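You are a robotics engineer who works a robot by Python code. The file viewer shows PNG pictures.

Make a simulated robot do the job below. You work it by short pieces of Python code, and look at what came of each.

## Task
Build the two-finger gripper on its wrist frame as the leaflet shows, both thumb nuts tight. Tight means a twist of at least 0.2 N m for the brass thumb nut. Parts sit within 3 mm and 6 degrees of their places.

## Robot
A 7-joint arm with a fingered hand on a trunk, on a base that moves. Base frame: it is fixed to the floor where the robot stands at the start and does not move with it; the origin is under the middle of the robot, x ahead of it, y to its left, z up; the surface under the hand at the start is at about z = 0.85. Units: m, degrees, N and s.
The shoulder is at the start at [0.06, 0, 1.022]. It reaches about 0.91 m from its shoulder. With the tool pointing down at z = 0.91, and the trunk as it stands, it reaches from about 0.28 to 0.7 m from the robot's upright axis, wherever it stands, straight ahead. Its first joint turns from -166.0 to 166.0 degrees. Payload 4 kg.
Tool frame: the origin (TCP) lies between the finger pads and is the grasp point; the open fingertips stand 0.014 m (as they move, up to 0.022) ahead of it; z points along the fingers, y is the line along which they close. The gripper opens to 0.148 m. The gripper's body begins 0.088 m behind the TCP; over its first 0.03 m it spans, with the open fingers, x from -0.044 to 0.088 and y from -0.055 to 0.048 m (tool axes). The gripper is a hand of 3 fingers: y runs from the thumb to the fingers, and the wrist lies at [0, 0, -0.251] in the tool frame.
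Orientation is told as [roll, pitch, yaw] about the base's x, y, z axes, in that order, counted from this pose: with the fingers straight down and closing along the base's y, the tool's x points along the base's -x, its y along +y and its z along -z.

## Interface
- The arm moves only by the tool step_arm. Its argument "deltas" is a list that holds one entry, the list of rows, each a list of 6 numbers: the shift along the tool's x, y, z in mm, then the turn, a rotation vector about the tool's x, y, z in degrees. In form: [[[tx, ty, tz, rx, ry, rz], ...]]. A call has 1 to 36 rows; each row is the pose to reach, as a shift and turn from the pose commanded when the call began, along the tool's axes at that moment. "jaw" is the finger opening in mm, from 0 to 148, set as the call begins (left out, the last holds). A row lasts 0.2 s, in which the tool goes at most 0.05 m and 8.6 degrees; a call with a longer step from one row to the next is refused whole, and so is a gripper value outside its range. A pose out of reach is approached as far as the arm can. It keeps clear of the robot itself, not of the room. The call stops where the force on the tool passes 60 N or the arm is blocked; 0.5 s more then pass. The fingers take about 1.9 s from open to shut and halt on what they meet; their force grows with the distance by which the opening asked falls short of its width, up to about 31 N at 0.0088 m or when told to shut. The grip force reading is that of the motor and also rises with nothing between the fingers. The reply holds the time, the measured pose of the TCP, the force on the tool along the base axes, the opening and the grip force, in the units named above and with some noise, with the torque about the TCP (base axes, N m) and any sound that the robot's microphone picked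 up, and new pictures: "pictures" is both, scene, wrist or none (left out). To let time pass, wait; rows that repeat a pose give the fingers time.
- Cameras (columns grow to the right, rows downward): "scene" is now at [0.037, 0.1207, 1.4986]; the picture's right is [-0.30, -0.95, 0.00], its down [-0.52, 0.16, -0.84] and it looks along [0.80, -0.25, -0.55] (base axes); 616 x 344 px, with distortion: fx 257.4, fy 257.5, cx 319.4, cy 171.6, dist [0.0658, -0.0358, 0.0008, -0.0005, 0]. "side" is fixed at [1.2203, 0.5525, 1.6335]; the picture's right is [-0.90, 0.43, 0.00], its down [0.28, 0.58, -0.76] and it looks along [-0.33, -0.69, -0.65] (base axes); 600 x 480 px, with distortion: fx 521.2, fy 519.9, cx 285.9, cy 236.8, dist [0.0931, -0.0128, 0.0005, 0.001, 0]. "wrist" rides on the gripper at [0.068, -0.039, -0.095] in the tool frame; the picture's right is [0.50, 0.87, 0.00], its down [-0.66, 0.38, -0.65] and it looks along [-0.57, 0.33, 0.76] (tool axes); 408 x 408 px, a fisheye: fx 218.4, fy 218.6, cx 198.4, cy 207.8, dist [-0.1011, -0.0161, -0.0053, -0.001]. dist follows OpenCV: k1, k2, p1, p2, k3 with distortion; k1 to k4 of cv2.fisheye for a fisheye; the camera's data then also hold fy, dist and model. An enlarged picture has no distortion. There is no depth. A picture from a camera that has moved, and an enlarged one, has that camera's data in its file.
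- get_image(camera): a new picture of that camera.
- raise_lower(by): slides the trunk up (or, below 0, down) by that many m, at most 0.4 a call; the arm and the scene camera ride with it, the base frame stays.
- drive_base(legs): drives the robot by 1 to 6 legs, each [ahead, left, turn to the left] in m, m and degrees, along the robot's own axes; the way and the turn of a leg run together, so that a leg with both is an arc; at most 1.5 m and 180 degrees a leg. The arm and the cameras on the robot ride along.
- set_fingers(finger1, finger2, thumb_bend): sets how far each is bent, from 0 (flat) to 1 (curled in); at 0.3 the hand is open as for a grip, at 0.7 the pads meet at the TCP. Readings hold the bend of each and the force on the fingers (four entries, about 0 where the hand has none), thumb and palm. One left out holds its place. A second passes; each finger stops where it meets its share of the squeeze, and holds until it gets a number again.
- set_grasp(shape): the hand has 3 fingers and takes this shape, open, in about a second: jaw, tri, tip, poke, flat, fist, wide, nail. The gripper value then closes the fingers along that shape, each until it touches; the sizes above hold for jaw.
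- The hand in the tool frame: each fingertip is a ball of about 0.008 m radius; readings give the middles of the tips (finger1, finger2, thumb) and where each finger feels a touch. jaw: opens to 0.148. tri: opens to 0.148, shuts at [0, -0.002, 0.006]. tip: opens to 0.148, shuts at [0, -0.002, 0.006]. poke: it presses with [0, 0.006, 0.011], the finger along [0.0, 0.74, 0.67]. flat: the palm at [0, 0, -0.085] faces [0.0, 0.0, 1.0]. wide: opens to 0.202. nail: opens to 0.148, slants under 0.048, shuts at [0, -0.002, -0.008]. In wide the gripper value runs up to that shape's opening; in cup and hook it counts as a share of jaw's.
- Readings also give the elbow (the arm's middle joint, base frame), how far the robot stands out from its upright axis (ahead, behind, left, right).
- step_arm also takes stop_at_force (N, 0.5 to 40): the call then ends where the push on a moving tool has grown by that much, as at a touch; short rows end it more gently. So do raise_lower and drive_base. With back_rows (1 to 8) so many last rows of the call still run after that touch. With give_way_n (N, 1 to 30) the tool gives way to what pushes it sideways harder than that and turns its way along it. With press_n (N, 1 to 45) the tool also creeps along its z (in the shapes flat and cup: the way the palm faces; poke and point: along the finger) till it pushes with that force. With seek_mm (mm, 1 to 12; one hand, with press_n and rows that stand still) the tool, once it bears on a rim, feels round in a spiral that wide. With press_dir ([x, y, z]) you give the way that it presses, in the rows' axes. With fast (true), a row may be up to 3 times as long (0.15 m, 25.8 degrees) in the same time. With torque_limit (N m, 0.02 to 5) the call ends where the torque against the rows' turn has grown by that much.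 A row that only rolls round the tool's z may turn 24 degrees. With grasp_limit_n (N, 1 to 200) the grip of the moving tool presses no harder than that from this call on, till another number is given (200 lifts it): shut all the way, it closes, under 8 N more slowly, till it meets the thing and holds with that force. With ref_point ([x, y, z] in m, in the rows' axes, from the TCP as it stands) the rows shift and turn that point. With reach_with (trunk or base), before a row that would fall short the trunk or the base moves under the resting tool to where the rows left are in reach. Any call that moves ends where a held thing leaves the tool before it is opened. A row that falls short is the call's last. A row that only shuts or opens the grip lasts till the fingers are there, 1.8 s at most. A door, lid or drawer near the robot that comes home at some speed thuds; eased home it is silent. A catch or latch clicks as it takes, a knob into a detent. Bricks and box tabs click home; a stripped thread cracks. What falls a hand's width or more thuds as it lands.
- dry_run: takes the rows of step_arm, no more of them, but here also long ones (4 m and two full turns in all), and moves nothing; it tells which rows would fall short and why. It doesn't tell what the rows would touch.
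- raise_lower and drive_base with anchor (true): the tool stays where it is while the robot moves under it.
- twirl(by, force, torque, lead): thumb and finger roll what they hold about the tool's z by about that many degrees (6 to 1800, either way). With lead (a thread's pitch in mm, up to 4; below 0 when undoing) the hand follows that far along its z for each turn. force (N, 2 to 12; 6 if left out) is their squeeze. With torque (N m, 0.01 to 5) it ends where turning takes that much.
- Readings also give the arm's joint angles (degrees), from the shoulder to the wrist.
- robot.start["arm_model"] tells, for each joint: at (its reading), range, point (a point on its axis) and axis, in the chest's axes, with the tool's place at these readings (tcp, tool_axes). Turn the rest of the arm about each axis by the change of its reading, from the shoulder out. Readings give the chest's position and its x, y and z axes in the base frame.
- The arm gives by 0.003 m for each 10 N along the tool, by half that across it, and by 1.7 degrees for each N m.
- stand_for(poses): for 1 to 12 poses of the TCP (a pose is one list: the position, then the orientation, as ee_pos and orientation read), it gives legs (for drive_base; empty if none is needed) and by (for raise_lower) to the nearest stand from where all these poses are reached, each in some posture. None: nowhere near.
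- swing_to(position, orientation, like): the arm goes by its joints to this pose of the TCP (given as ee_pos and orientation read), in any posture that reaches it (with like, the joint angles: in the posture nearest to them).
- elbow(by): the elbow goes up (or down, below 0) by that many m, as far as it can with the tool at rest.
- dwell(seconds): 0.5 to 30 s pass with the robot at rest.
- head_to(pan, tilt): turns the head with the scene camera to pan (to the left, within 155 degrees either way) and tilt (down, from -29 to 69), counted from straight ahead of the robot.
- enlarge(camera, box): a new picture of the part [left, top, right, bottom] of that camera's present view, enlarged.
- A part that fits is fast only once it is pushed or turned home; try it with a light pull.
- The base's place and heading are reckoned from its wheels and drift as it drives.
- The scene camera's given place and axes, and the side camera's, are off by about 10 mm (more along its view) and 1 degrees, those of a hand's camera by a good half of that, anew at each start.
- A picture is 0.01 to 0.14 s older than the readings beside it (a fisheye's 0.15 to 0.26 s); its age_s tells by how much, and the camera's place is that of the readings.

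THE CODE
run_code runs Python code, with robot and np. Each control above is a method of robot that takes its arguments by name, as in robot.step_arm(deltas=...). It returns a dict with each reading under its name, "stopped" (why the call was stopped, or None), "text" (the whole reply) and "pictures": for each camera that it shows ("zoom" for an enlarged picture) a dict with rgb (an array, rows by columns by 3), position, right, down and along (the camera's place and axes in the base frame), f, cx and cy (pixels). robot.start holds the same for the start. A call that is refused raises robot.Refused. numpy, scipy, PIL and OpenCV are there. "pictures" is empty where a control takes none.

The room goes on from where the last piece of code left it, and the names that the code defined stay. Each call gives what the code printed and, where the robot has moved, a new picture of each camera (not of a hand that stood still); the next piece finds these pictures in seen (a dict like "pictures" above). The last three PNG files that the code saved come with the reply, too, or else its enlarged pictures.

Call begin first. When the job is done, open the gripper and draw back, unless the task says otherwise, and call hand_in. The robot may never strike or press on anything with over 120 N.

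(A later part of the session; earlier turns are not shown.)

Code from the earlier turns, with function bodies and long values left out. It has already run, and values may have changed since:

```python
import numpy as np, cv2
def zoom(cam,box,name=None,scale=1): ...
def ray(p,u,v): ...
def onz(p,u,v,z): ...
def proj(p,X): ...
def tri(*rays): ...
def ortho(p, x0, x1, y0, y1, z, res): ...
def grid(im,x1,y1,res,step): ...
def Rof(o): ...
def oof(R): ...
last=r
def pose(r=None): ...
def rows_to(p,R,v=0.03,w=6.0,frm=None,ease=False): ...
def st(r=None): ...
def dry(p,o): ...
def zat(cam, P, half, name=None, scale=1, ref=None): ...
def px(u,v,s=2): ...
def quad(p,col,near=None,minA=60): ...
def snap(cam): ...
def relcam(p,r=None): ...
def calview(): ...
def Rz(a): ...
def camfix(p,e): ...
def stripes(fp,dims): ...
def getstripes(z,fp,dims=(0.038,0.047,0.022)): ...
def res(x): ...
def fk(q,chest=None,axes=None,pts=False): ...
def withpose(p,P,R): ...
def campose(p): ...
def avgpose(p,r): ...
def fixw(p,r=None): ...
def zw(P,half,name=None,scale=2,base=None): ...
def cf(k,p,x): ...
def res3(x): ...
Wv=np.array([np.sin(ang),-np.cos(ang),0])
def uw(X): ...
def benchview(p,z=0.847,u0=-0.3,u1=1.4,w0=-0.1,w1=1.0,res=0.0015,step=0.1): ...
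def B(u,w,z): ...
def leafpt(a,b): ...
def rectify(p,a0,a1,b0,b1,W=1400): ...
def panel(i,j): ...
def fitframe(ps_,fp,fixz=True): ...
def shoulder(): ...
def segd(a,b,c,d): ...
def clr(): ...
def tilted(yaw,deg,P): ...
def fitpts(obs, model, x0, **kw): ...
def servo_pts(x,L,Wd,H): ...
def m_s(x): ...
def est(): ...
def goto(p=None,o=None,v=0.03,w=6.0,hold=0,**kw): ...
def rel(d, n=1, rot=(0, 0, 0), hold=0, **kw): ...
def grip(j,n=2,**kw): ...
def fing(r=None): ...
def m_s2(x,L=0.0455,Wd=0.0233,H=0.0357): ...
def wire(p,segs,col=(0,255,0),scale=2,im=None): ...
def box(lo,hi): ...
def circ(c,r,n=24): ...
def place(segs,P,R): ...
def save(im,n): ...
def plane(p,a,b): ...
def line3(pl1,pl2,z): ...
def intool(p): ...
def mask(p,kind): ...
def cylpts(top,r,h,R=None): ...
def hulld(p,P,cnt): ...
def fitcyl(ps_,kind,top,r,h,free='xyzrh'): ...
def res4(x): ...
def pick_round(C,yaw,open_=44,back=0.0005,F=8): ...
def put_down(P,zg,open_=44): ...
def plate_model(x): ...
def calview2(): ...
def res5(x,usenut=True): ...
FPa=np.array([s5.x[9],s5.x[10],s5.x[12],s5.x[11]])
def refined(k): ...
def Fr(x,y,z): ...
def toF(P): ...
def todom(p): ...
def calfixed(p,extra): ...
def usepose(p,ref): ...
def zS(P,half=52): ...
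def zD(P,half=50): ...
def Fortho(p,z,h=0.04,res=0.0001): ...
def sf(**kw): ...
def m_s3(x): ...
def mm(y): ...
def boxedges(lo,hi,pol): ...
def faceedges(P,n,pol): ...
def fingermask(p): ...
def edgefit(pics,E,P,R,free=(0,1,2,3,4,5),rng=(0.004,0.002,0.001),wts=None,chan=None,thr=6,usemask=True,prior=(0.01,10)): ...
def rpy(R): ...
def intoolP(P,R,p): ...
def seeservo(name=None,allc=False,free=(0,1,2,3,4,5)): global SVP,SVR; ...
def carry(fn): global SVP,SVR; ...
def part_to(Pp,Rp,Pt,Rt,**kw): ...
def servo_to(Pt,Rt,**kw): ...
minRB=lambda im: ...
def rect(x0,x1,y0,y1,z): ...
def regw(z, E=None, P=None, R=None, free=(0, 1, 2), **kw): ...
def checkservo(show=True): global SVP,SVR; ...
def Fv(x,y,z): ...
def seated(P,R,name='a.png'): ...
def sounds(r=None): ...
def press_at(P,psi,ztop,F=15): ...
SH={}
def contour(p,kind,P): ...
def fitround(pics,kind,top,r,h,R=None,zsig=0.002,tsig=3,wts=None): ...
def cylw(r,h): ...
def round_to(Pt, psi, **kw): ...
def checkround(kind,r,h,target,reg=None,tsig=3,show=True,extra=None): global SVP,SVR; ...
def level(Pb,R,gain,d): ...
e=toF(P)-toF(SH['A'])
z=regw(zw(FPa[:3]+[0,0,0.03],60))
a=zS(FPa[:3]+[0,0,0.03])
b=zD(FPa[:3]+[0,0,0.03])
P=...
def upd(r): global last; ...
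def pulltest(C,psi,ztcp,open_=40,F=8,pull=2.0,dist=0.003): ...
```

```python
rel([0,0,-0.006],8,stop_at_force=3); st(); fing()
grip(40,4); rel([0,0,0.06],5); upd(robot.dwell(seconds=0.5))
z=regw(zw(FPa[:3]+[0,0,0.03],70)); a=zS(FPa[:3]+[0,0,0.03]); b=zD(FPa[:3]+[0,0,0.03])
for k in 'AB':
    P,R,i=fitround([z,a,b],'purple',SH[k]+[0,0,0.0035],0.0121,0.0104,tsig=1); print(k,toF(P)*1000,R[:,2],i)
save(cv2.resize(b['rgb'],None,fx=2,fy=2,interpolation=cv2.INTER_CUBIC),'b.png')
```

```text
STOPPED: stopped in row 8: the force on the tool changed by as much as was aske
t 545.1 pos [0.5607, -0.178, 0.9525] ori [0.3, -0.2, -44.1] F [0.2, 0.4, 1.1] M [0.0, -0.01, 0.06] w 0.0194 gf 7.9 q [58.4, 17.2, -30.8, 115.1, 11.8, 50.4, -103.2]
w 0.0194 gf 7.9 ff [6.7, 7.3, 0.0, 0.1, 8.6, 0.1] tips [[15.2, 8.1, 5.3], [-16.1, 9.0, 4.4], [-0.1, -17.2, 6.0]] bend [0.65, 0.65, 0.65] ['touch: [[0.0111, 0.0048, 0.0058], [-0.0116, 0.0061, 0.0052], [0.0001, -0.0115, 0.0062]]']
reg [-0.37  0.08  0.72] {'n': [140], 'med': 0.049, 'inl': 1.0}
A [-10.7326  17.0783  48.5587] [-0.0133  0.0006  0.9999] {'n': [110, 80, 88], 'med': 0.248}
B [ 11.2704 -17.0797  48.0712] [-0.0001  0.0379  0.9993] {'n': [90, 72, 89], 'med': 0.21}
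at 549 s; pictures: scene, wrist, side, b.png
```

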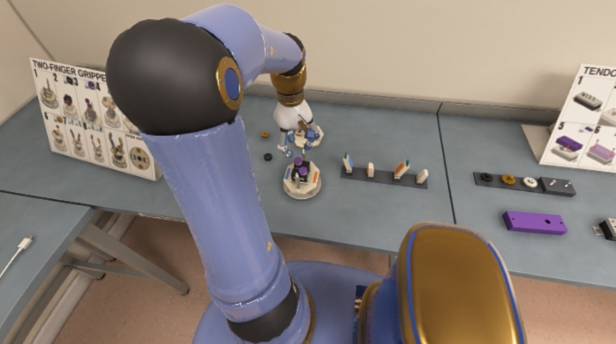

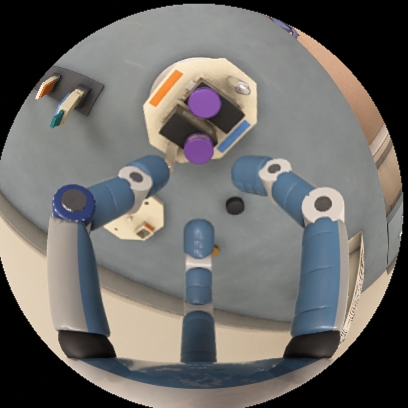

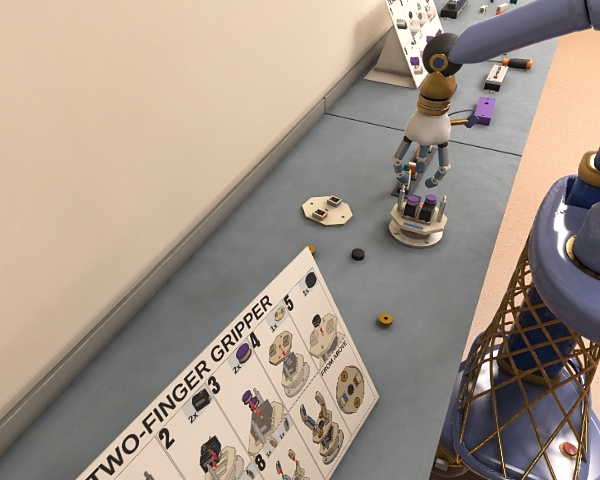

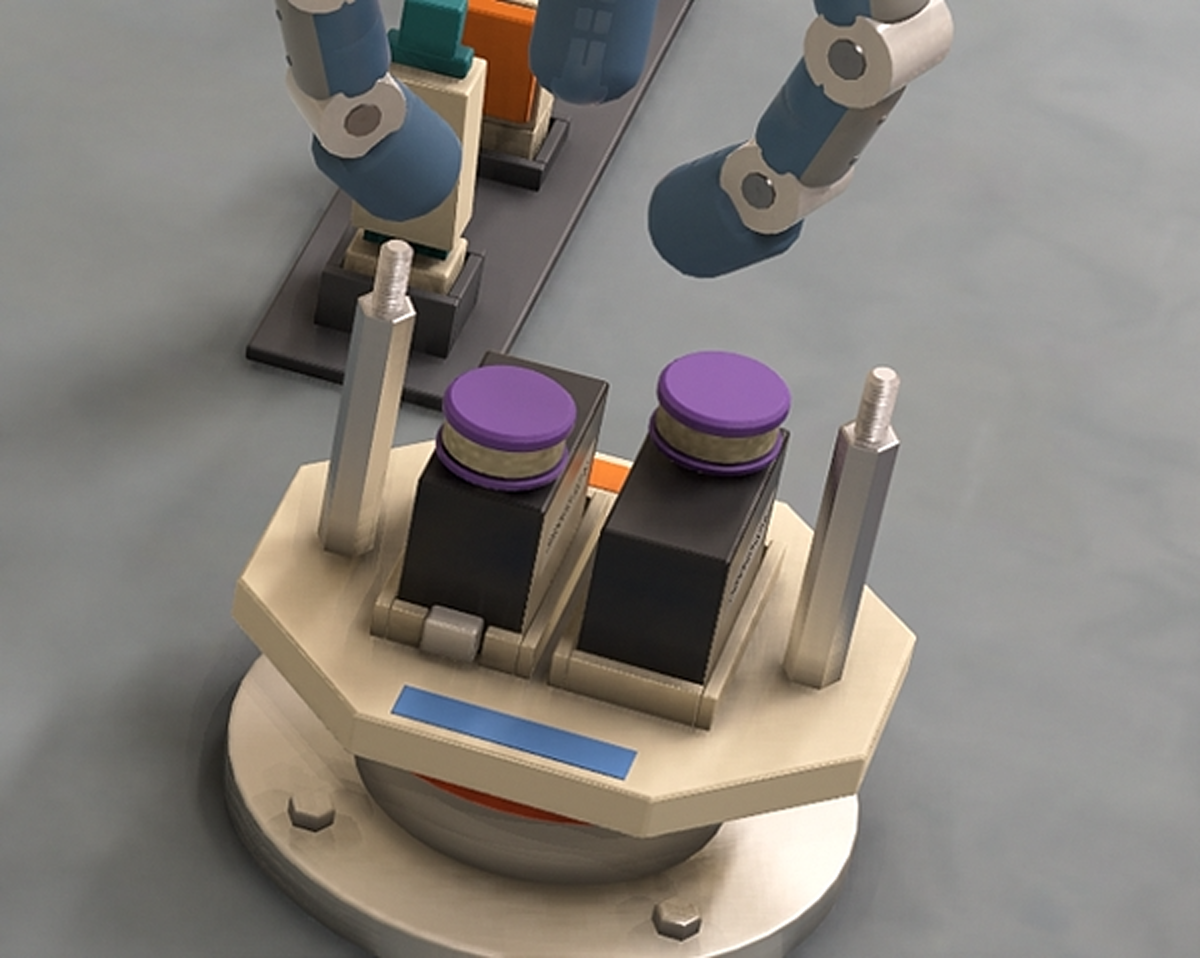

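```python
OCT=np.array([[50,28],[20,60],[-20,60],[-50,28],[-50,-28],[-20,-60],[20,-60],[50,-28]])*0.001
TP=0.0072
def prism_edges(poly,z0,z1,pol):
    E=[]; n=len(poly); N=[]
    for k in range(n):
        d=poly[(k+1)%n]-poly[k]; nn=np.array([d[1],-d[0],0]); nn/=np.linalg.norm(nn)
        if nn[:2]@(poly[k]-poly.mean(0))<0: nn=-nn
        N.append(nn)
    c=np.r_[poly.mean(0),(z0+z1)/2]
    for k in range(n):
        a,b=poly[k],poly[(k+1)%n]
        E.append(dict(a=np.r_[a,z1],b=np.r_[b,z1],n=[N[k],np.array([0,0,1.])],c=c,pol=pol,sil=True))
        E.append(dict(a=np.r_[a,z0],b=np.r_[b,z0],n=[N[k],np.array([0,0,-1.])],c=c,pol=pol,sil=True))
    return E
def ringedges(c,r,pol,n=14): return [dict(a=a,b=b,n=[np.array([0,0,1.])],c=np.array(c,float),pol=pol,sil=False) for a,b in circ(c,r/np.cos(np.pi/n),n)]
PLATE_E=prism_edges(OCT,-TP,0,-1)+ringedges([0,0.045,0],0.0036,1)+ringedges([0,-0.045,0],0.0036,1)
PLATEW=[(np.r_[OCT[k],z_],np.r_[OCT[(k+1)%8],z_]) for k in range(8) for z_ in (0,-TP)]+circ([0,.045,0],.0036)+circ([0,-.045,0],.0036)+rect(.0205,.0433,-.0141,.0141,.0125)+rect(-.0205,-.0433,-.0141,.0141,.0125)+circ([0,0,.005],.002)
goto(B(0.34,0.58,1.03),[0,0,-20],jaw=128); goto(B(0.34,0.68,0.96),[0,0,-1.5]); grip(128,3); clr()
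PL=B(0.337,0.68,0.858)
pa=zw(PL,80); 
P,R,i=edgefit([pa],PLATE_E,PL,208.5,free=(0,1,5),rng=(0.008,0.004,0.002,0.001)); print(P,uw(P),rpy(R),i)
P,R,i=edgefit([pa],PLATE_E,P,R,rng=(0.001,0.001)); print(P,uw(P),rpy(R),i)
save(wire(pa,place(PLATEW,P,R)),'a.png'); SVP,SVR=P,R
```

```text
tcp [0.339  0.68   0.9612] elbow [0.3459 0.356  1.2727] wrist [0.3402 0.6786 1.2122] fore-leaf 0.420 upper-leaf 0.475 hand-leaf 0.423 reach 0.604 [75.7, 47.2, -19.2, 61.7, 14.4, 72.9, -143.0]
[ 0.689  -0.3238  0.858 ] [0.34   0.6812 0.858 ] [   0.       0.    -152.124] {'n': [238], 'med': 0.146, 'inl': 0.59}
[ 0.6887 -0.3237  0.859 ] [0.3398 0.6808 0.859 ] [   0.1203   -0.2043 -152.1489] {'n': [245], 'med': 0.036, 'inl': 1.0}
at 552 s; pictures: scene, wrist, side, a.png
```

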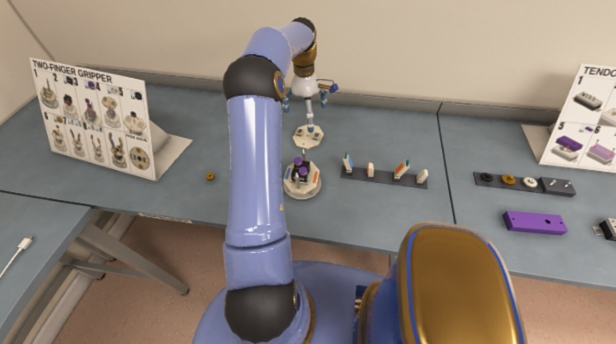

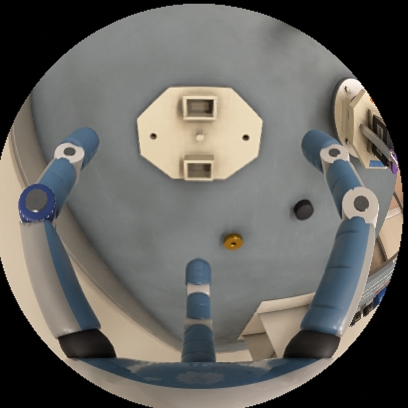

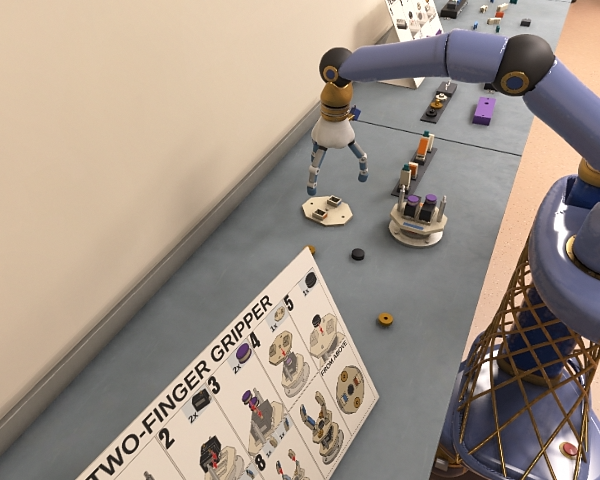

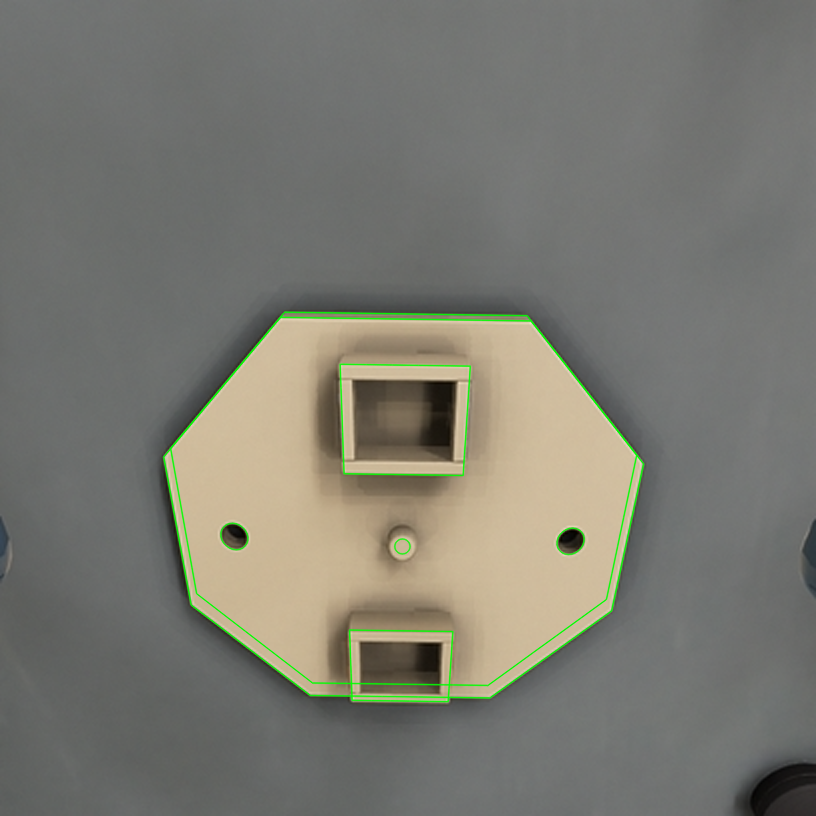

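```python
print([ (R.T@(onz(pa,*px(*uv),P[2]+0.0125)-P)*1000).round(1) for uv in [(353,380),(457,381),(453,460),(355,460)]])
yaw=rpy(SVR)[2]; psi=yaw+150; xd=Rz(yaw)@[1,0,0]
Pg=SVP+xd*0.0047
goto([Pg[0],Pg[1],0.89],[0,0,psi],v=0.015); upd(robot.dwell(seconds=0.5))
def seeplate(name=None):
    global SVP,SVR
    z=zw(SVP,125); SVP,SVR,i=edgefit([z],PLATE_E,SVP,SVR); print('plate',SVP,rpy(SVR).round(2),'rel',((SVP-z['tcp'])*1000).round(1),i)
    if name: save(wire(z,place(PLATEW,SVP,SVR)),name)
seeplate(); Pg=SVP+xd*0.0047
goto([Pg[0],Pg[1],0.874],[0,0,psi],v=0.008,stop_at_force=2)
P,_=est(); rel([Pg[0]-P[0],Pg[1]-P[1],-0.013],8,stop_at_force=1.5); st(); fing()
grip(0,8,grasp_limit_n=12); fing(); st(); seeplate('a.png')
```

```text
[array([40.2, 11.3, 12.3]), array([ 40.3, -11.5,  12.4]), array([ 23.8, -11.6,  12.4]), array([23.5, 11.3, 12.4])]
plate [ 0.6887 -0.3232  0.8582] [   0.26   -0.18 -152.17] rel [  3.    2.2 -30.1] {'n': [245], 'med': 0.041, 'inl': 0.98}
STOPPED: stopped in row 8: the force on the tool changed by as much as was aske
t 557.7 pos [0.6865, -0.3271, 0.8645] ori [-0.1, -0.1, -1.9] F [-0.5, 0.3, 2.2] M [0.09, -0.11, -0.01] w 0.1271 gf 0.1 q [76.8, 53.7, -16.9, 67.0, 15.4, 61.4, -144.3]
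w 0.1271 gf 0.1 ff [0.0, 1.7, 0.0, 0.0, 0.0, 0.0] tips [[61.8, 36.6, 5.5], [-61.9, 36.8, 5.7], [0.6, -72.2, 5.3]] bend [0.36, 0.35, 0.36] ['touch: [-, [-0.0656, 0.0393, 0.014], -]']
w 0.1022 gf 11.6 ff [11.0, 12.0, 0.1, 0.1, 8.7, 0.1] tips [[49.3, 27.7, 6.2], [-53.1, 29.6, 6.0], [-0.7, -61.2, 5.3]] bend [0.44, 0.41, 0.42] ['mean force: [-0.25, 0.75, 2.99]', 'touch: [[0.0443, 0.027, 0.0077], [-0.0495, 0.0281, 0.007], [-0.0021, -0.0557, 0.0069]]']
t 560.6 pos [0.6861, -0.326, 0.8643] ori [0.1, 0.2, -1.9] F [-0.8, 0.2, 3.6] M [0.07, -0.04, 0.09] w 0.1022 gf 11.6 q [76.8, 53.7, -16.9, 66.9, 15.3, 61.7, -144.2]
plate [ 0.6927 -0.3254  0.8576] [  -0.18   -0.09 -151.98] rel [ 6.6  0.4 -6.8] {'n': [206], 'med': 0.026, 'inl': 0.98}
at 561 s; pictures: scene, wrist, side, a.png
```

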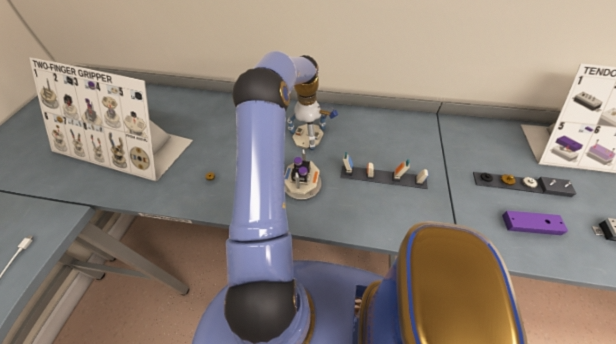

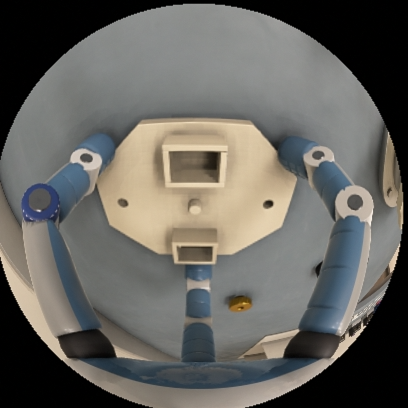

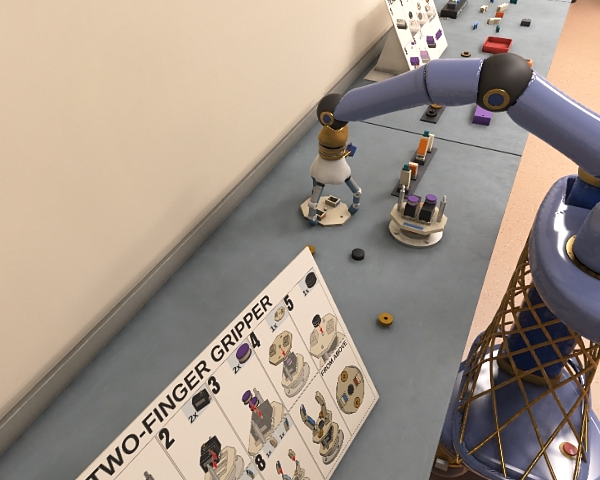

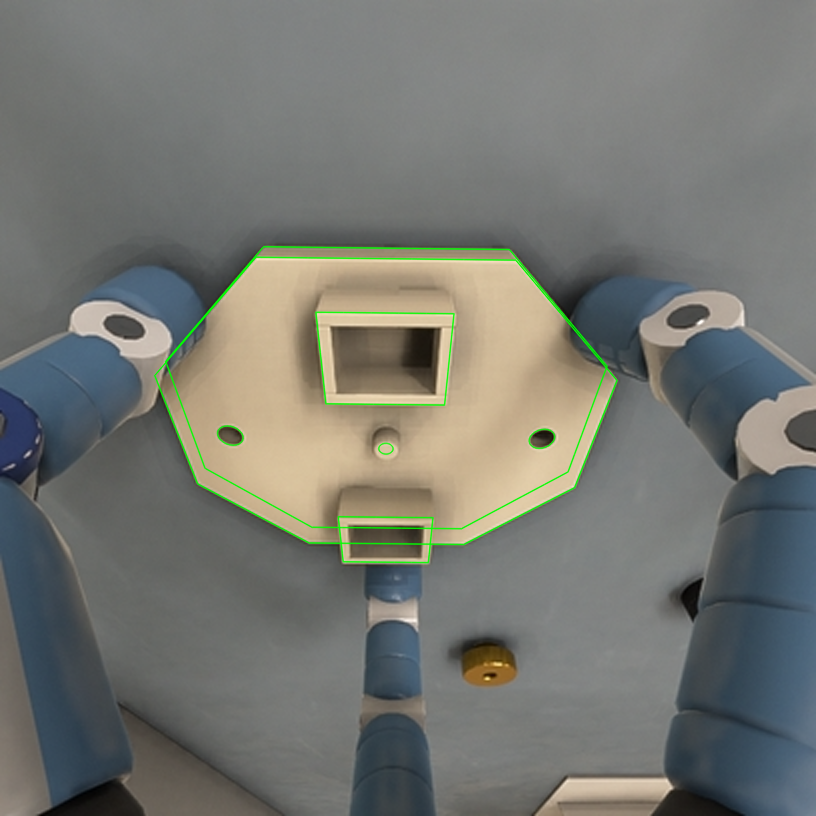

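```python
carry(lambda:rel([0,0,0.007],5)); fing(); seeplate()
for i in range(3):
    upd(robot.dwell(seconds=2)); fing(); seeplate('a.png')
```

```text
w 0.1022 gf 12.1 ff [9.4, 10.4, 0.0, 0.0, 9.0, 0.0] tips [[49.3, 27.7, 6.2], [-53.5, 30.3, 5.8], [-0.7, -61.2, 5.3]] bend [0.44, 0.41, 0.42] ['touch: [[0.0435, 0.0273, 0.008], [-0.049, 0.0268, 0.0081], [-0.0015, -0.0557, 0.0071]]']
plate [ 0.6933 -0.3261  0.8636] [   0.37   -0.39 -152.65] rel [ 7.1  0.1 -7.8] {'n': [220], 'med': 0.036, 'inl': 0.98}
w 0.1022 gf 11.9 ff [9.4, 10.4, 0.0, 0.1, 8.8, 0.0] tips [[49.3, 27.7, 6.2], [-53.5, 30.3, 5.8], [-0.7, -61.2, 5.3]] bend [0.44, 0.41, 0.42] ['mean force: [0.0, -0.07, -0.58]', 'touch: [[0.0438, 0.027, 0.0071], [-0.0489, 0.0274, 0.0086], [-0.0018, -0.0562, 0.0072]]']
plate [ 0.6933 -0.326   0.8634] [   0.33   -0.34 -152.66] rel [ 7.   0.2 -7.8] {'n': [220], 'med': 0.036, 'inl': 0.98}
w 0.1021 gf 11.5 ff [9.8, 10.1, 0.0, 0.0, 8.7, 0.0] tips [[48.9, 27.8, 6.7], [-53.2, 29.9, 5.8], [-0.7, -61.2, 5.3]] bend [0.44, 0.41, 0.42] ['mean force: [0.07, 0.15, -0.74]', 'touch: [[0.0433, 0.0262, 0.008], [-0.0491, 0.0279, 0.0086], [-0.0023, -0.056, 0.0078]]']
plate [ 0.693  -0.326   0.8634] [   0.36   -0.21 -152.19] rel [ 6.8  0.2 -7.8] {'n': [218], 'med': 0.034, 'inl': 1.0}
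w 0.102 gf 11.9 ff [9.7, 10.4, 0.0, 0.0, 8.7, 0.0] tips [[48.7, 28.2, 6.0], [-53.2, 29.9, 5.8], [-0.7, -61.2, 5.3]] bend [0.44, 0.41, 0.42] ['mean force: [0.04, -0.07, -0.81]', 'touch: [[0.0442, 0.0273, 0.0082], [-0.0488, 0.0272, 0.0083], [-0.002, -0.0563, 0.0072]]']
plate [ 0.6933 -0.326   0.8633] [   0.29   -0.43 -152.73] rel [ 7.1  0.1 -7.9] {'n': [219], 'med': 0.034, 'inl': 0.98}
at 568 s; pictures: scene, wrist, side, a.png
```

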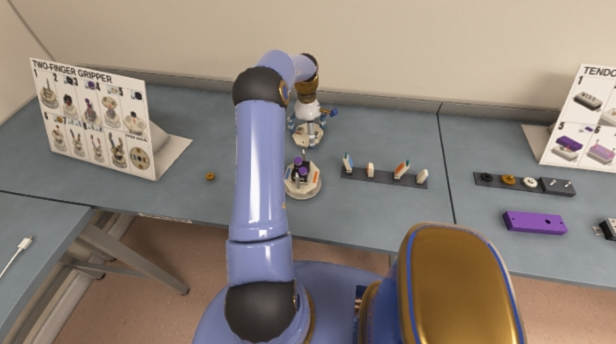

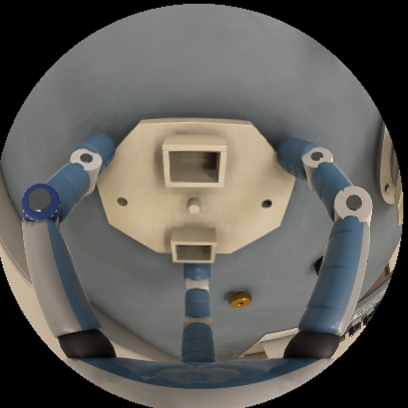

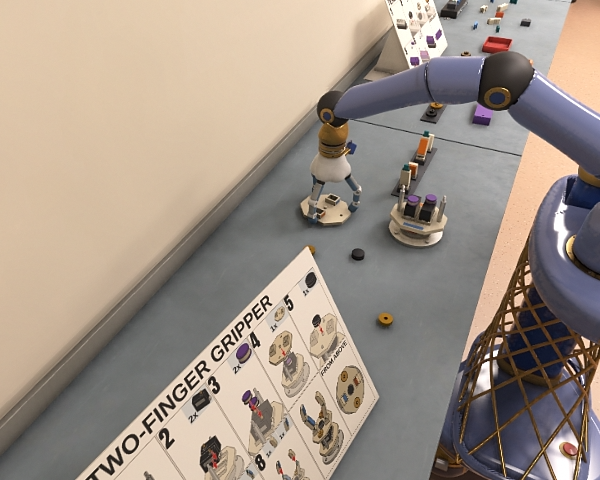

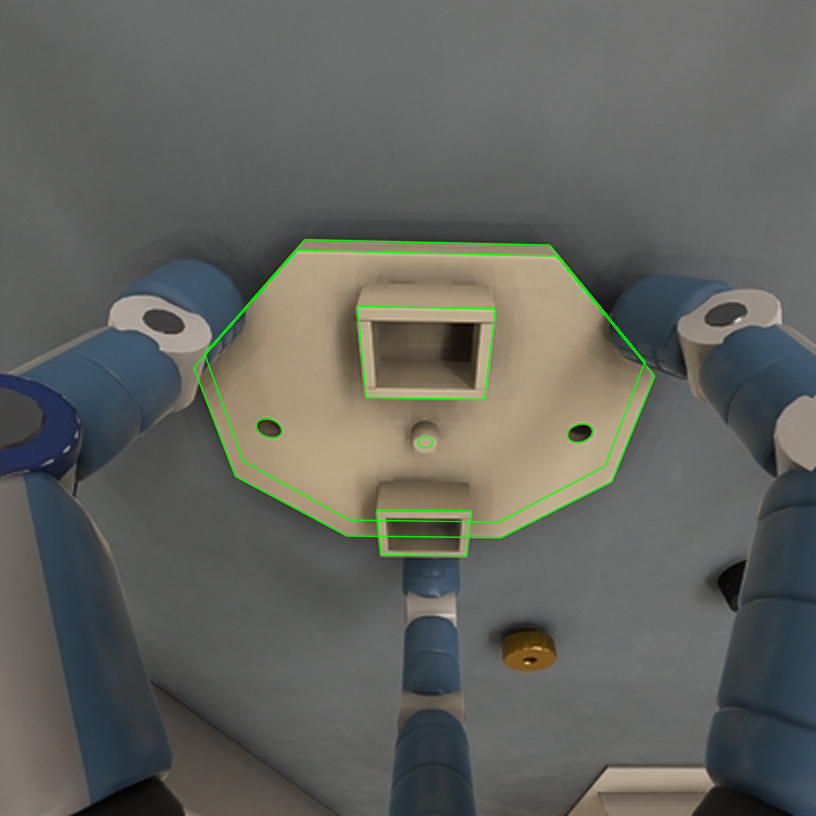

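```python
carry(lambda:rel([0,0,0.005],2))
carry(lambda:part_to(SVP,SVR,SVP,Rz(120),w=4)); seeplate()
carry(lambda:part_to(SVP,SVR,SVP,Rz(FPa[3]),w=4)); seeplate(); fing()
dz=est()[0][2]-SVP[2]
if dz<0.0092:
    carry(lambda:rel([0,0,0.125],14)); seeplate()
    carry(lambda:part_to(SVP,SVR,Fr(0,0,0.092),Rz(FPa[3]),v=0.012)); upd(robot.dwell(seconds=0.5)); seeplate('a.png'); fing(); clr(); print(toF(SVP)*1000)
```

```text
STOPPED: stopped in row 15: the held thing left the tool; the commanded pose is
plate [ 0.7023 -0.3232  0.8275] [-20.04 -18.05 157.55] rel [ 12.2  -2.8 -47.8] {'n': [14], 'med': 0.237, 'inl': 0.5}
plate [ 0.7044 -0.3284  0.8377] [  2.58 -10.19  62.89] rel [-13.  -11.6 -37.1] {'n': [48], 'med': 0.075, 'inl': 0.69}
w 0.0284 gf 12.2 ff [5.4, 11.2, 0.0, 0.0, 9.4, 0.0] tips [[7.7, 5.6, 2.7], [-14.4, 8.4, 2.9], [-0.4, -21.4, 3.5]] bend [0.71, 0.67, 0.61] ['touch: [[0.0032, 0.0043, 0.0054], [-0.0119, 0.0037, 0.0075], [-0.0007, -0.0162, 0.0072]]']
at 577 s; pictures: scene, wrist, side, 1012_zoom.png, 1019_zoom.png
```

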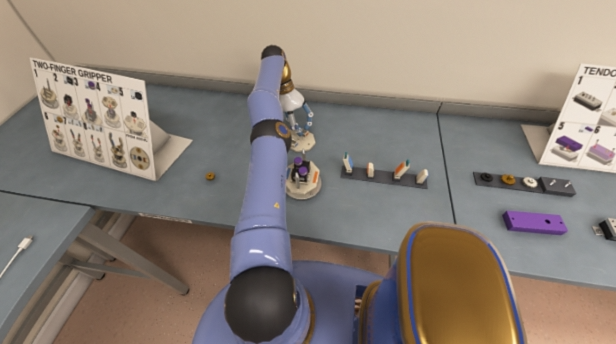

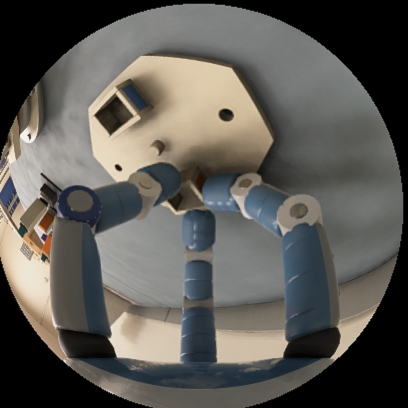

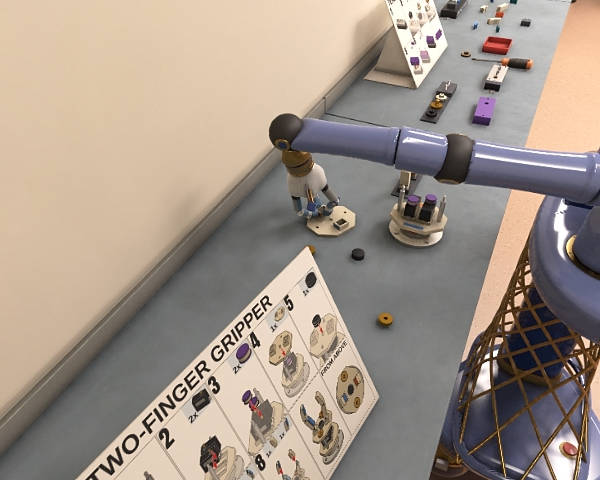

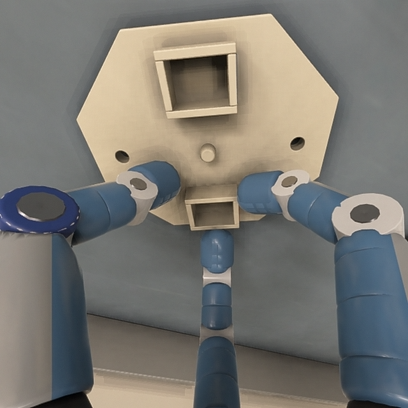

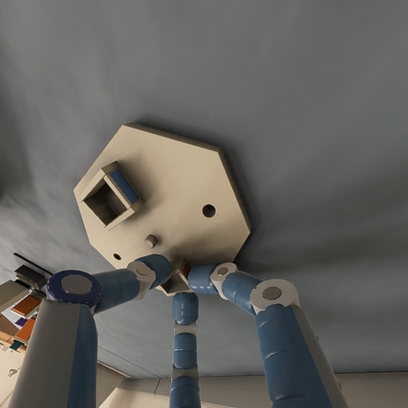

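```python
st(); clr(); print(sounds())
PLg=B(0.345,0.66,0.86)
b=zD(PLg); a=zS(PLg); z=zw(PLg,105)
save(cv2.resize(b['rgb'],None,fx=2,fy=2,interpolation=cv2.INTER_CUBIC),'a.png'); save(cv2.resize(z['rgb'],None,fx=2,fy=2,interpolation=cv2.INTER_CUBIC),'b.png')
```

```text
t 577.2 pos [0.7177, -0.3165, 0.8751] ori [-11.5, -17.9, -138.0] F [0.9, -1.0, 10.2] M [0.03, 0.05, 0.11] w 0.0284 gf 12.2 q [72.6, 82.5, -46.2, 11.9, 28.9, 102.2, 5.3]
tcp [0.3671 0.6932 0.8751] elbow [0.3709 0.4225 1.0841] wrist [0.4457 0.7383 1.1092] fore-leaf 0.333 upper-leaf 0.399 hand-leaf 0.349 reach 0.664 [72.6, 82.5, -46.2, 11.9, 28.9, 102.2, 5.3]
['touch: [[0.0032, 0.0043, 0.0054], [-0.0119, 0.0037, 0.0075], [-0.0007, -0.0162, 0.0072]]', 'out of reach, approached as far as the arm can: row 23 (row 23: the arm is stretched; short by 0.003 m and 4.0 degrees)']
at 577 s; pictures: a.png, b.png
```

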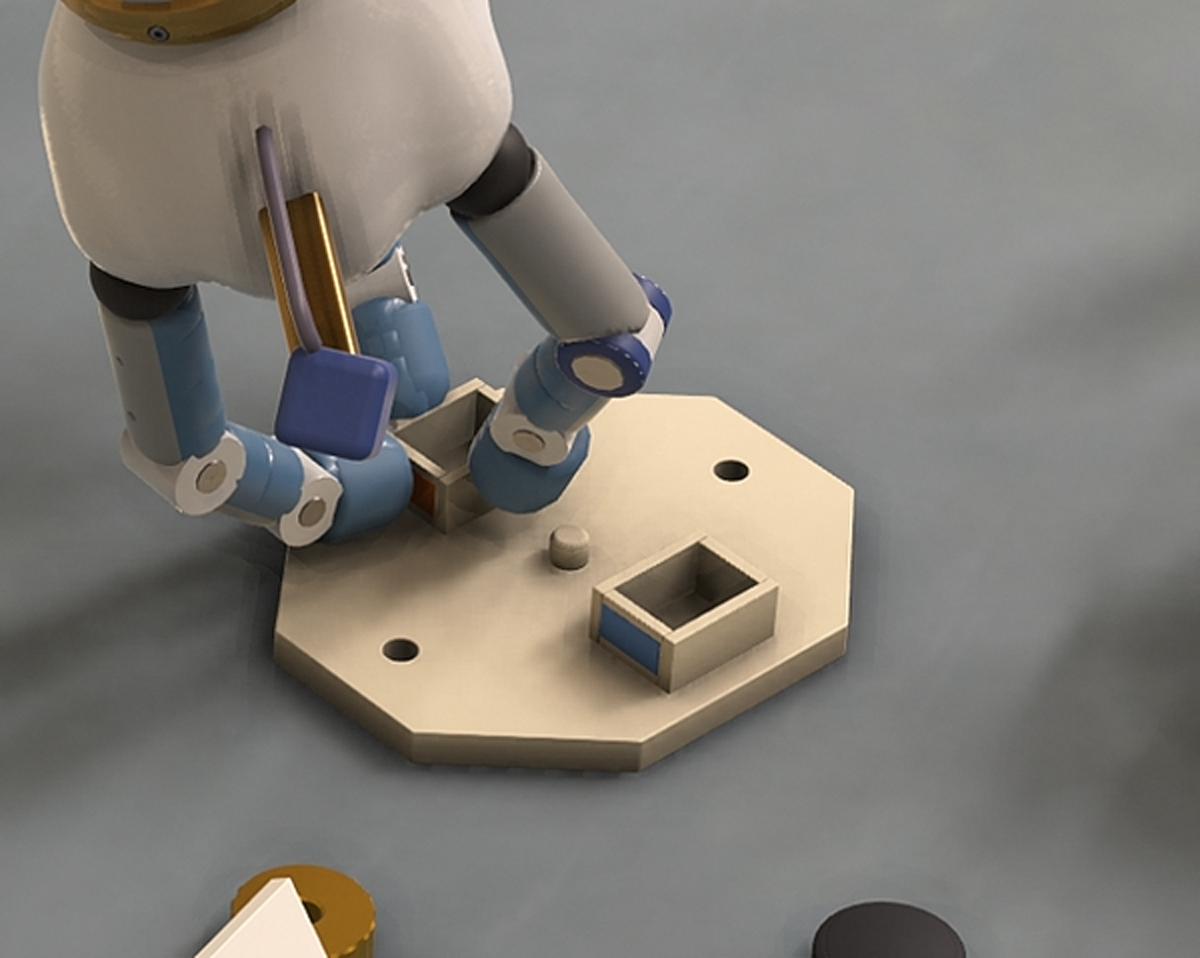

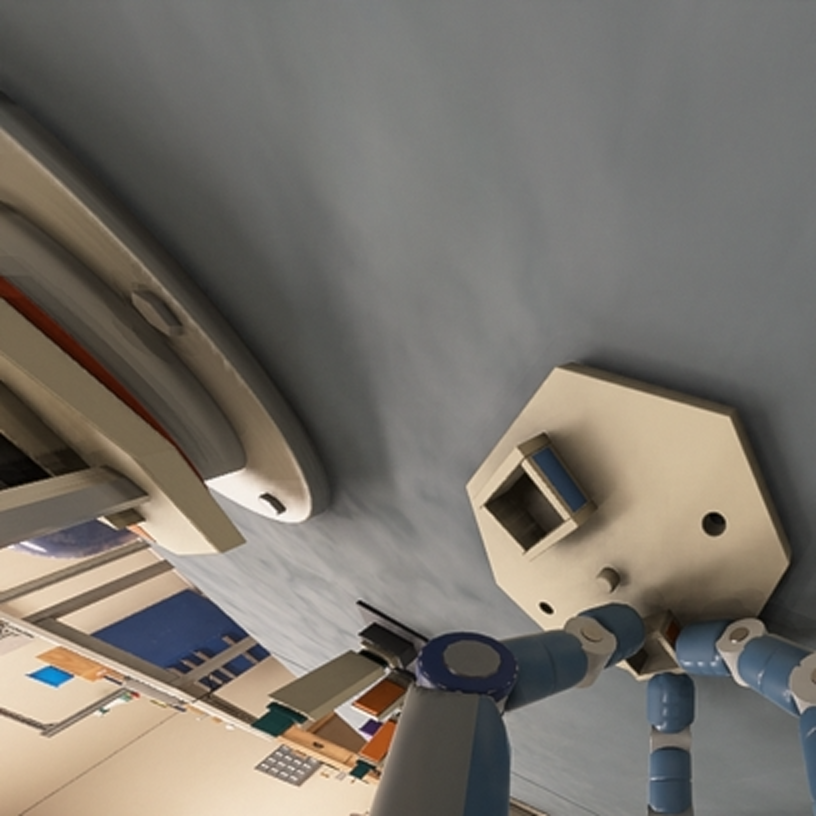

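```python
class Halt(Exception): pass
def upd(r):
    global last
    last=r; s_=r.get('stopped')
    if s_: print('STOPPED:',s_[:70])
    for l in r['text'].split('\n'):
        if l.startswith('heard'): print('>>>',l,'at',r['time_s'])
    if s_ and 'as much as was asked' not in s_: raise Halt(s_)
    if 'out of reach' in r['text']: raise Halt('out of reach')
    return r
def seeplate(name=None):
    global SVP,SVR
    z=zw(SVP,125); P,R,i=edgefit([z],PLATE_E,SVP,SVR); print('plate',P,rpy(R).round(2),'rel',((P-z['tcp'])*1000).round(1),i)
    if name: save(wire(z,place(PLATEW,P,R)),name)
    if i['inl']<0.85 or i['n'][0]<100: raise Halt('poor fit')
    SVP,SVR=P,R
try:
    rel(np.array([0,0,0.002])-Wv*0.002,1,hold=4,jaw=45)
except Halt as e: print(e)
st(); fing()
try:
    rel(np.array([0,0,0.035])-Wv*0.012,5)
except Halt as e: print(e)
st()
goto(B(0.35,0.66,0.96),[0,0,-135],v=0.012,w=4); clr(); upd(robot.dwell(seconds=0.5))
```

```text
t 578.7 pos [0.717, -0.3165, 0.8766] ori [-11.0, -17.6, -138.3] F [-4.1, -1.3, 11.7] M [-0.02, -0.17, -0.03] w 0.0449 gf 0.0 q [69.0, 78.1, -45.7, 22.7, 27.5, 97.6, 2.7]
w 0.0449 gf 0.0 ff [11.6, 0.0, 0.0, 0.0, 0.0, 0.1] tips [[20.8, 12.4, 3.3], [-26.1, 15.4, 4.2], [0.1, -29.4, 6.1]] bend [0.63, 0.58, 0.58] ['mean force: [-0.91, -0.49, 5.55]', 'touch: [[0.0201, 0.0148, 0.0097], -, -]']
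t 580.3 pos [0.7098, -0.307, 0.9068] ori [-11.3, -17.8, -138.1] F [0.9, -0.8, 1.0] M [0.01, -0.02, 0.0] w 0.046 gf 0.1 q [64.6, 71.5, -46.5, 33.7, 25.9, 95.3, -0.3]
tcp [0.3499 0.6613 0.9594] elbow [0.4083 0.3454 1.2605] wrist [0.35   0.6626 1.2104] fore-leaf 0.390 upper-leaf 0.425 hand-leaf 0.409 reach 0.589 [60.1, 50.3, -46.6, 67.9, 35.0, 75.8, -20.6]
at 583 s; pictures: scene, wrist, side
```

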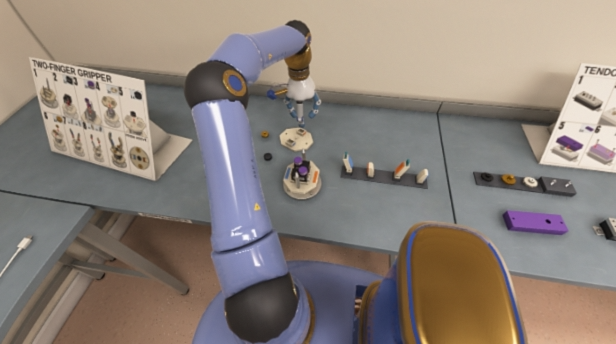

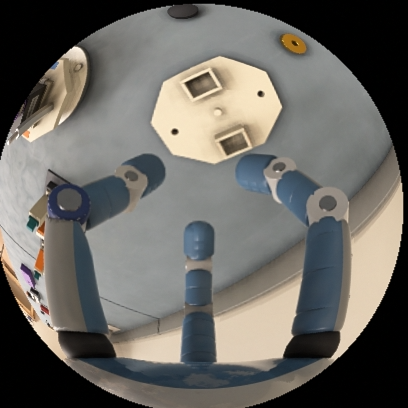

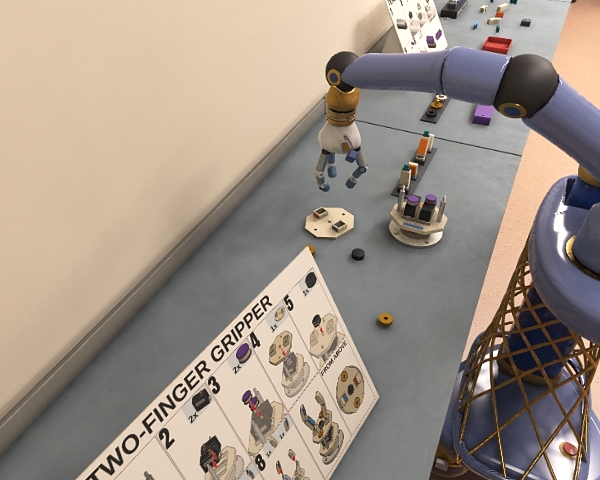

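```python
w=fixw(snap('wrist')); h1=onz(w,175,131.5,0.858); h2=onz(w,261.5,94,0.858); c0=(h1+h2)/2
bs=onz(w,201,84,0.87)-c0; d=h2-h1; yaw=np.degrees(np.arctan2(d[1],d[0]))+90
if Rz(yaw)[:,0]@bs<0: yaw-=180
print(uw(c0),yaw)
SVP,SVR=c0,Rz(yaw); seeplate(); seeplate()
yaw=rpy(SVR)[2]; psi=yaw-120; yd=-Rz(yaw)@[0,1,0]
Pg=SVP+yd*0.0292
goto([Pg[0],Pg[1],0.96],[0,0,-80],jaw=116); goto([Pg[0],Pg[1],0.91],[0,0,psi],v=0.015); grip(116,3); fing(); clr(); seeplate('a.png')
```

```text
[0.3793 0.658  0.858 ] 103.37601212000902
plate [ 0.7048 -0.2809  0.8582] [ -0.23  -0.63 103.67] rel [  21.3   20.5 -101.5] {'n': [257], 'med': 0.084, 'inl': 0.86}
plate [ 0.7048 -0.2809  0.8582] [ -0.23  -0.62 103.67] rel [  21.3   20.5 -101.5] {'n': [257], 'med': 0.085, 'inl': 0.85}
w 0.1134 gf 0.1 ff [0.0, 0.1, 0.0, 0.1, 0.1, 0.1] tips [[57.6, 33.5, 6.0], [-56.8, 32.9, 6.7], [-0.4, -66.4, 6.4]] bend [0.39, 0.39, 0.4] ['mean force: [-0.22, 0.3, 0.18]']
tcp [0.4064 0.6702 0.9082] elbow [0.3891 0.3573 1.2509] wrist [0.4067 0.67   1.1592] fore-leaf 0.351 upper-leaf 0.431 hand-leaf 0.356 reach 0.595 [67.1, 50.6, -22.4, 65.9, 18.7, 66.8, -124.5]
plate [ 0.7058 -0.2811  0.8585] [ -0.06   0.24 103.79] rel [-28.6  -8.  -50.1] {'n': [270], 'med': 0.066, 'inl': 0.77}
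Traceback (most recent call last):
  File "code99", line 9, in <module>
    goto([Pg[0],Pg[1],0.96],[0,0,-80],jaw=116); goto([Pg[0],Pg[1],0.91],[0,0,psi],v=0.015); grip(116,3); fing(); clr(); seeplate('a.png')
                                                                                                                        ~~~~~~~~^^^^^^^^^
  File "code98", line 16, in seeplate
    if i['inl']<0.85 or i['n'][0]<100: raise Halt('poor fit')
                                       ^^^^^^^^^^^^^^^^^^^^^^
Halt: poor fit
at 588 s; pictures: scene, wrist, side, a.png
```

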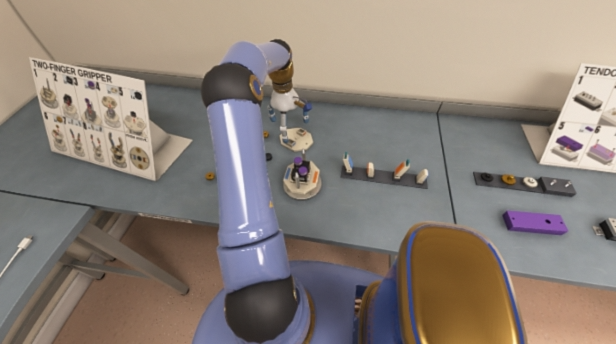

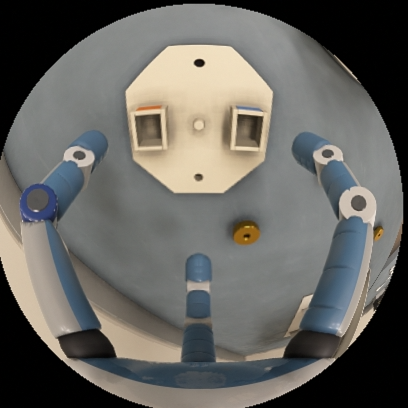

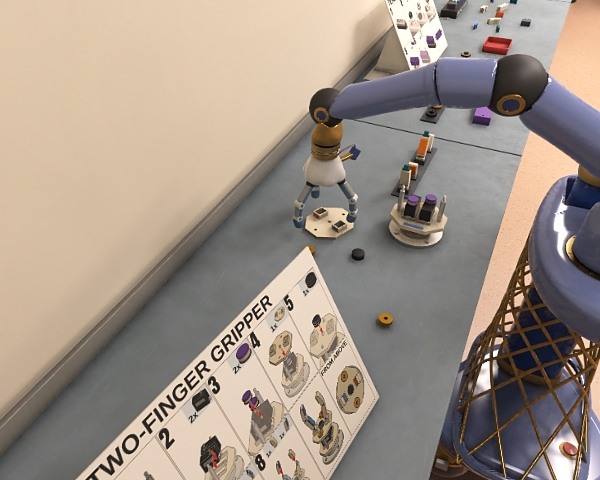

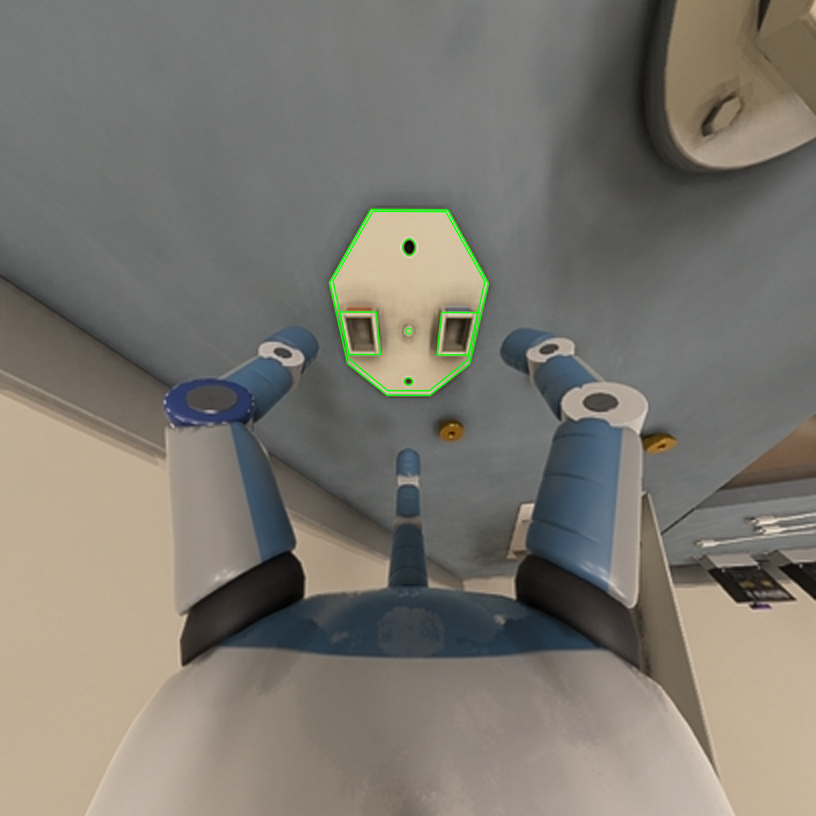

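```python
def zbox(pts,m=6,base=None):
    base=base or fixw(snap('wrist')); uv=proj(base,pts); lo=np.clip(uv.min(0)-m,0,407); hi=np.clip(uv.max(0)+m,1,408)
    return fixw(zoom('wrist',[*np.floor(lo),*np.ceil(hi)]))
def platepics():
    pts=np.array([a for a,b in place(PLATEW,SVP,SVR)]); return [zbox(pts)]
def seeplate(name=None,thr=0.8):
    global SVP,SVR
    pics=platepics(); z=pics[0]; P,R,i=edgefit(pics,PLATE_E,SVP,SVR); print('plate',P,rpy(R).round(2),'rel',((P-z['tcp'])*1000).round(1),i)
    if name: save(wire(z,place(PLATEW,P,R)),name)
    if i['inl']<thr or i['n'][0]<100: raise Halt('poor fit')
    SVP,SVR=P,R
seeplate('a.png')
yaw=rpy(SVR)[2]; psi=yaw-120; yd=-Rz(yaw)@[0,1,0]; Pg=SVP+yd*0.0292
goto([Pg[0],Pg[1],0.881],[0,0,psi],v=0.008,stop_at_force=2)
P,_=est(); rel([Pg[0]-P[0],Pg[1]-P[1],0.8725-P[2]],6,stop_at_force=1.5); st(); fing()
grip(116,1,grasp_limit_n=12)
for b in (0.42,0.435,0.45):
    sf(finger1=b,thumb_bend=b); fing()
seeplate('a.png')
```

```text
plate [ 0.706  -0.2808  0.8586] [ -0.04  -0.02 103.79] rel [-28.4  -7.8 -49.9] {'n': [270], 'med': 0.02, 'inl': 0.97}
t 591.6 pos [0.7341, -0.2748, 0.8731] ori [0.0, 0.1, -15.9] F [0.2, -0.2, 0.3] M [-0.02, -0.01, -0.02] w 0.1134 gf 0.1 q [67.7, 53.2, -21.3, 67.3, 19.1, 62.8, -125.5]
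w 0.1134 gf 0.1 ff [0.0, 0.0, 0.0, 0.0, 0.1, 0.1] tips [[57.6, 33.5, 6.0], [-56.8, 32.9, 6.7], [-0.4, -66.4, 6.4]] bend [0.39, 0.39, 0.4] []
w 0.0888 gf 0.0 ff [0.0, 0.0, 0.0, 0.0, 0.1, 0.0] tips [[51.3, 29.6, 6.3], [-56.8, 32.9, 6.7], [0.6, -59.9, 6.5]] bend [0.42, 0.39, 0.41] ['mean force: [0.26, -0.11, 0.32]']
w 0.0846 gf 2.3 ff [2.3, 0.0, 0.0, 0.0, 2.2, 0.0] tips [[50.1, 28.9, 5.6], [-56.8, 32.9, 6.7], [0.3, -57.4, 5.2]] bend [0.43, 0.39, 0.42] ['mean force: [-0.29, 0.11, 0.23]', 'touch: [[0.0466, 0.0232, 0.0057], -, [0.003, -0.0521, 0.0049]]']
w 0.0825 gf 7.6 ff [7.7, 0.0, 0.1, 0.0, 7.7, 0.1] tips [[52.8, 30.9, 4.6], [-56.8, 32.9, 6.7], [0.0, -51.7, 6.5]] bend [0.41, 0.39, 0.44] ['mean force: [-0.01, -0.15, 0.08]', 'touch: [[0.05, 0.026, 0.0051], -, [0.0032, -0.0471, 0.0066]]']
plate [ 0.7067 -0.2773  0.8586] [ -0.02  -0.09 106.  ] rel [-26.8  -2.4 -14.9] {'n': [236], 'med': 0.027, 'inl': 0.97}
at 595 s; pictures: scene, wrist, side, a.png
```

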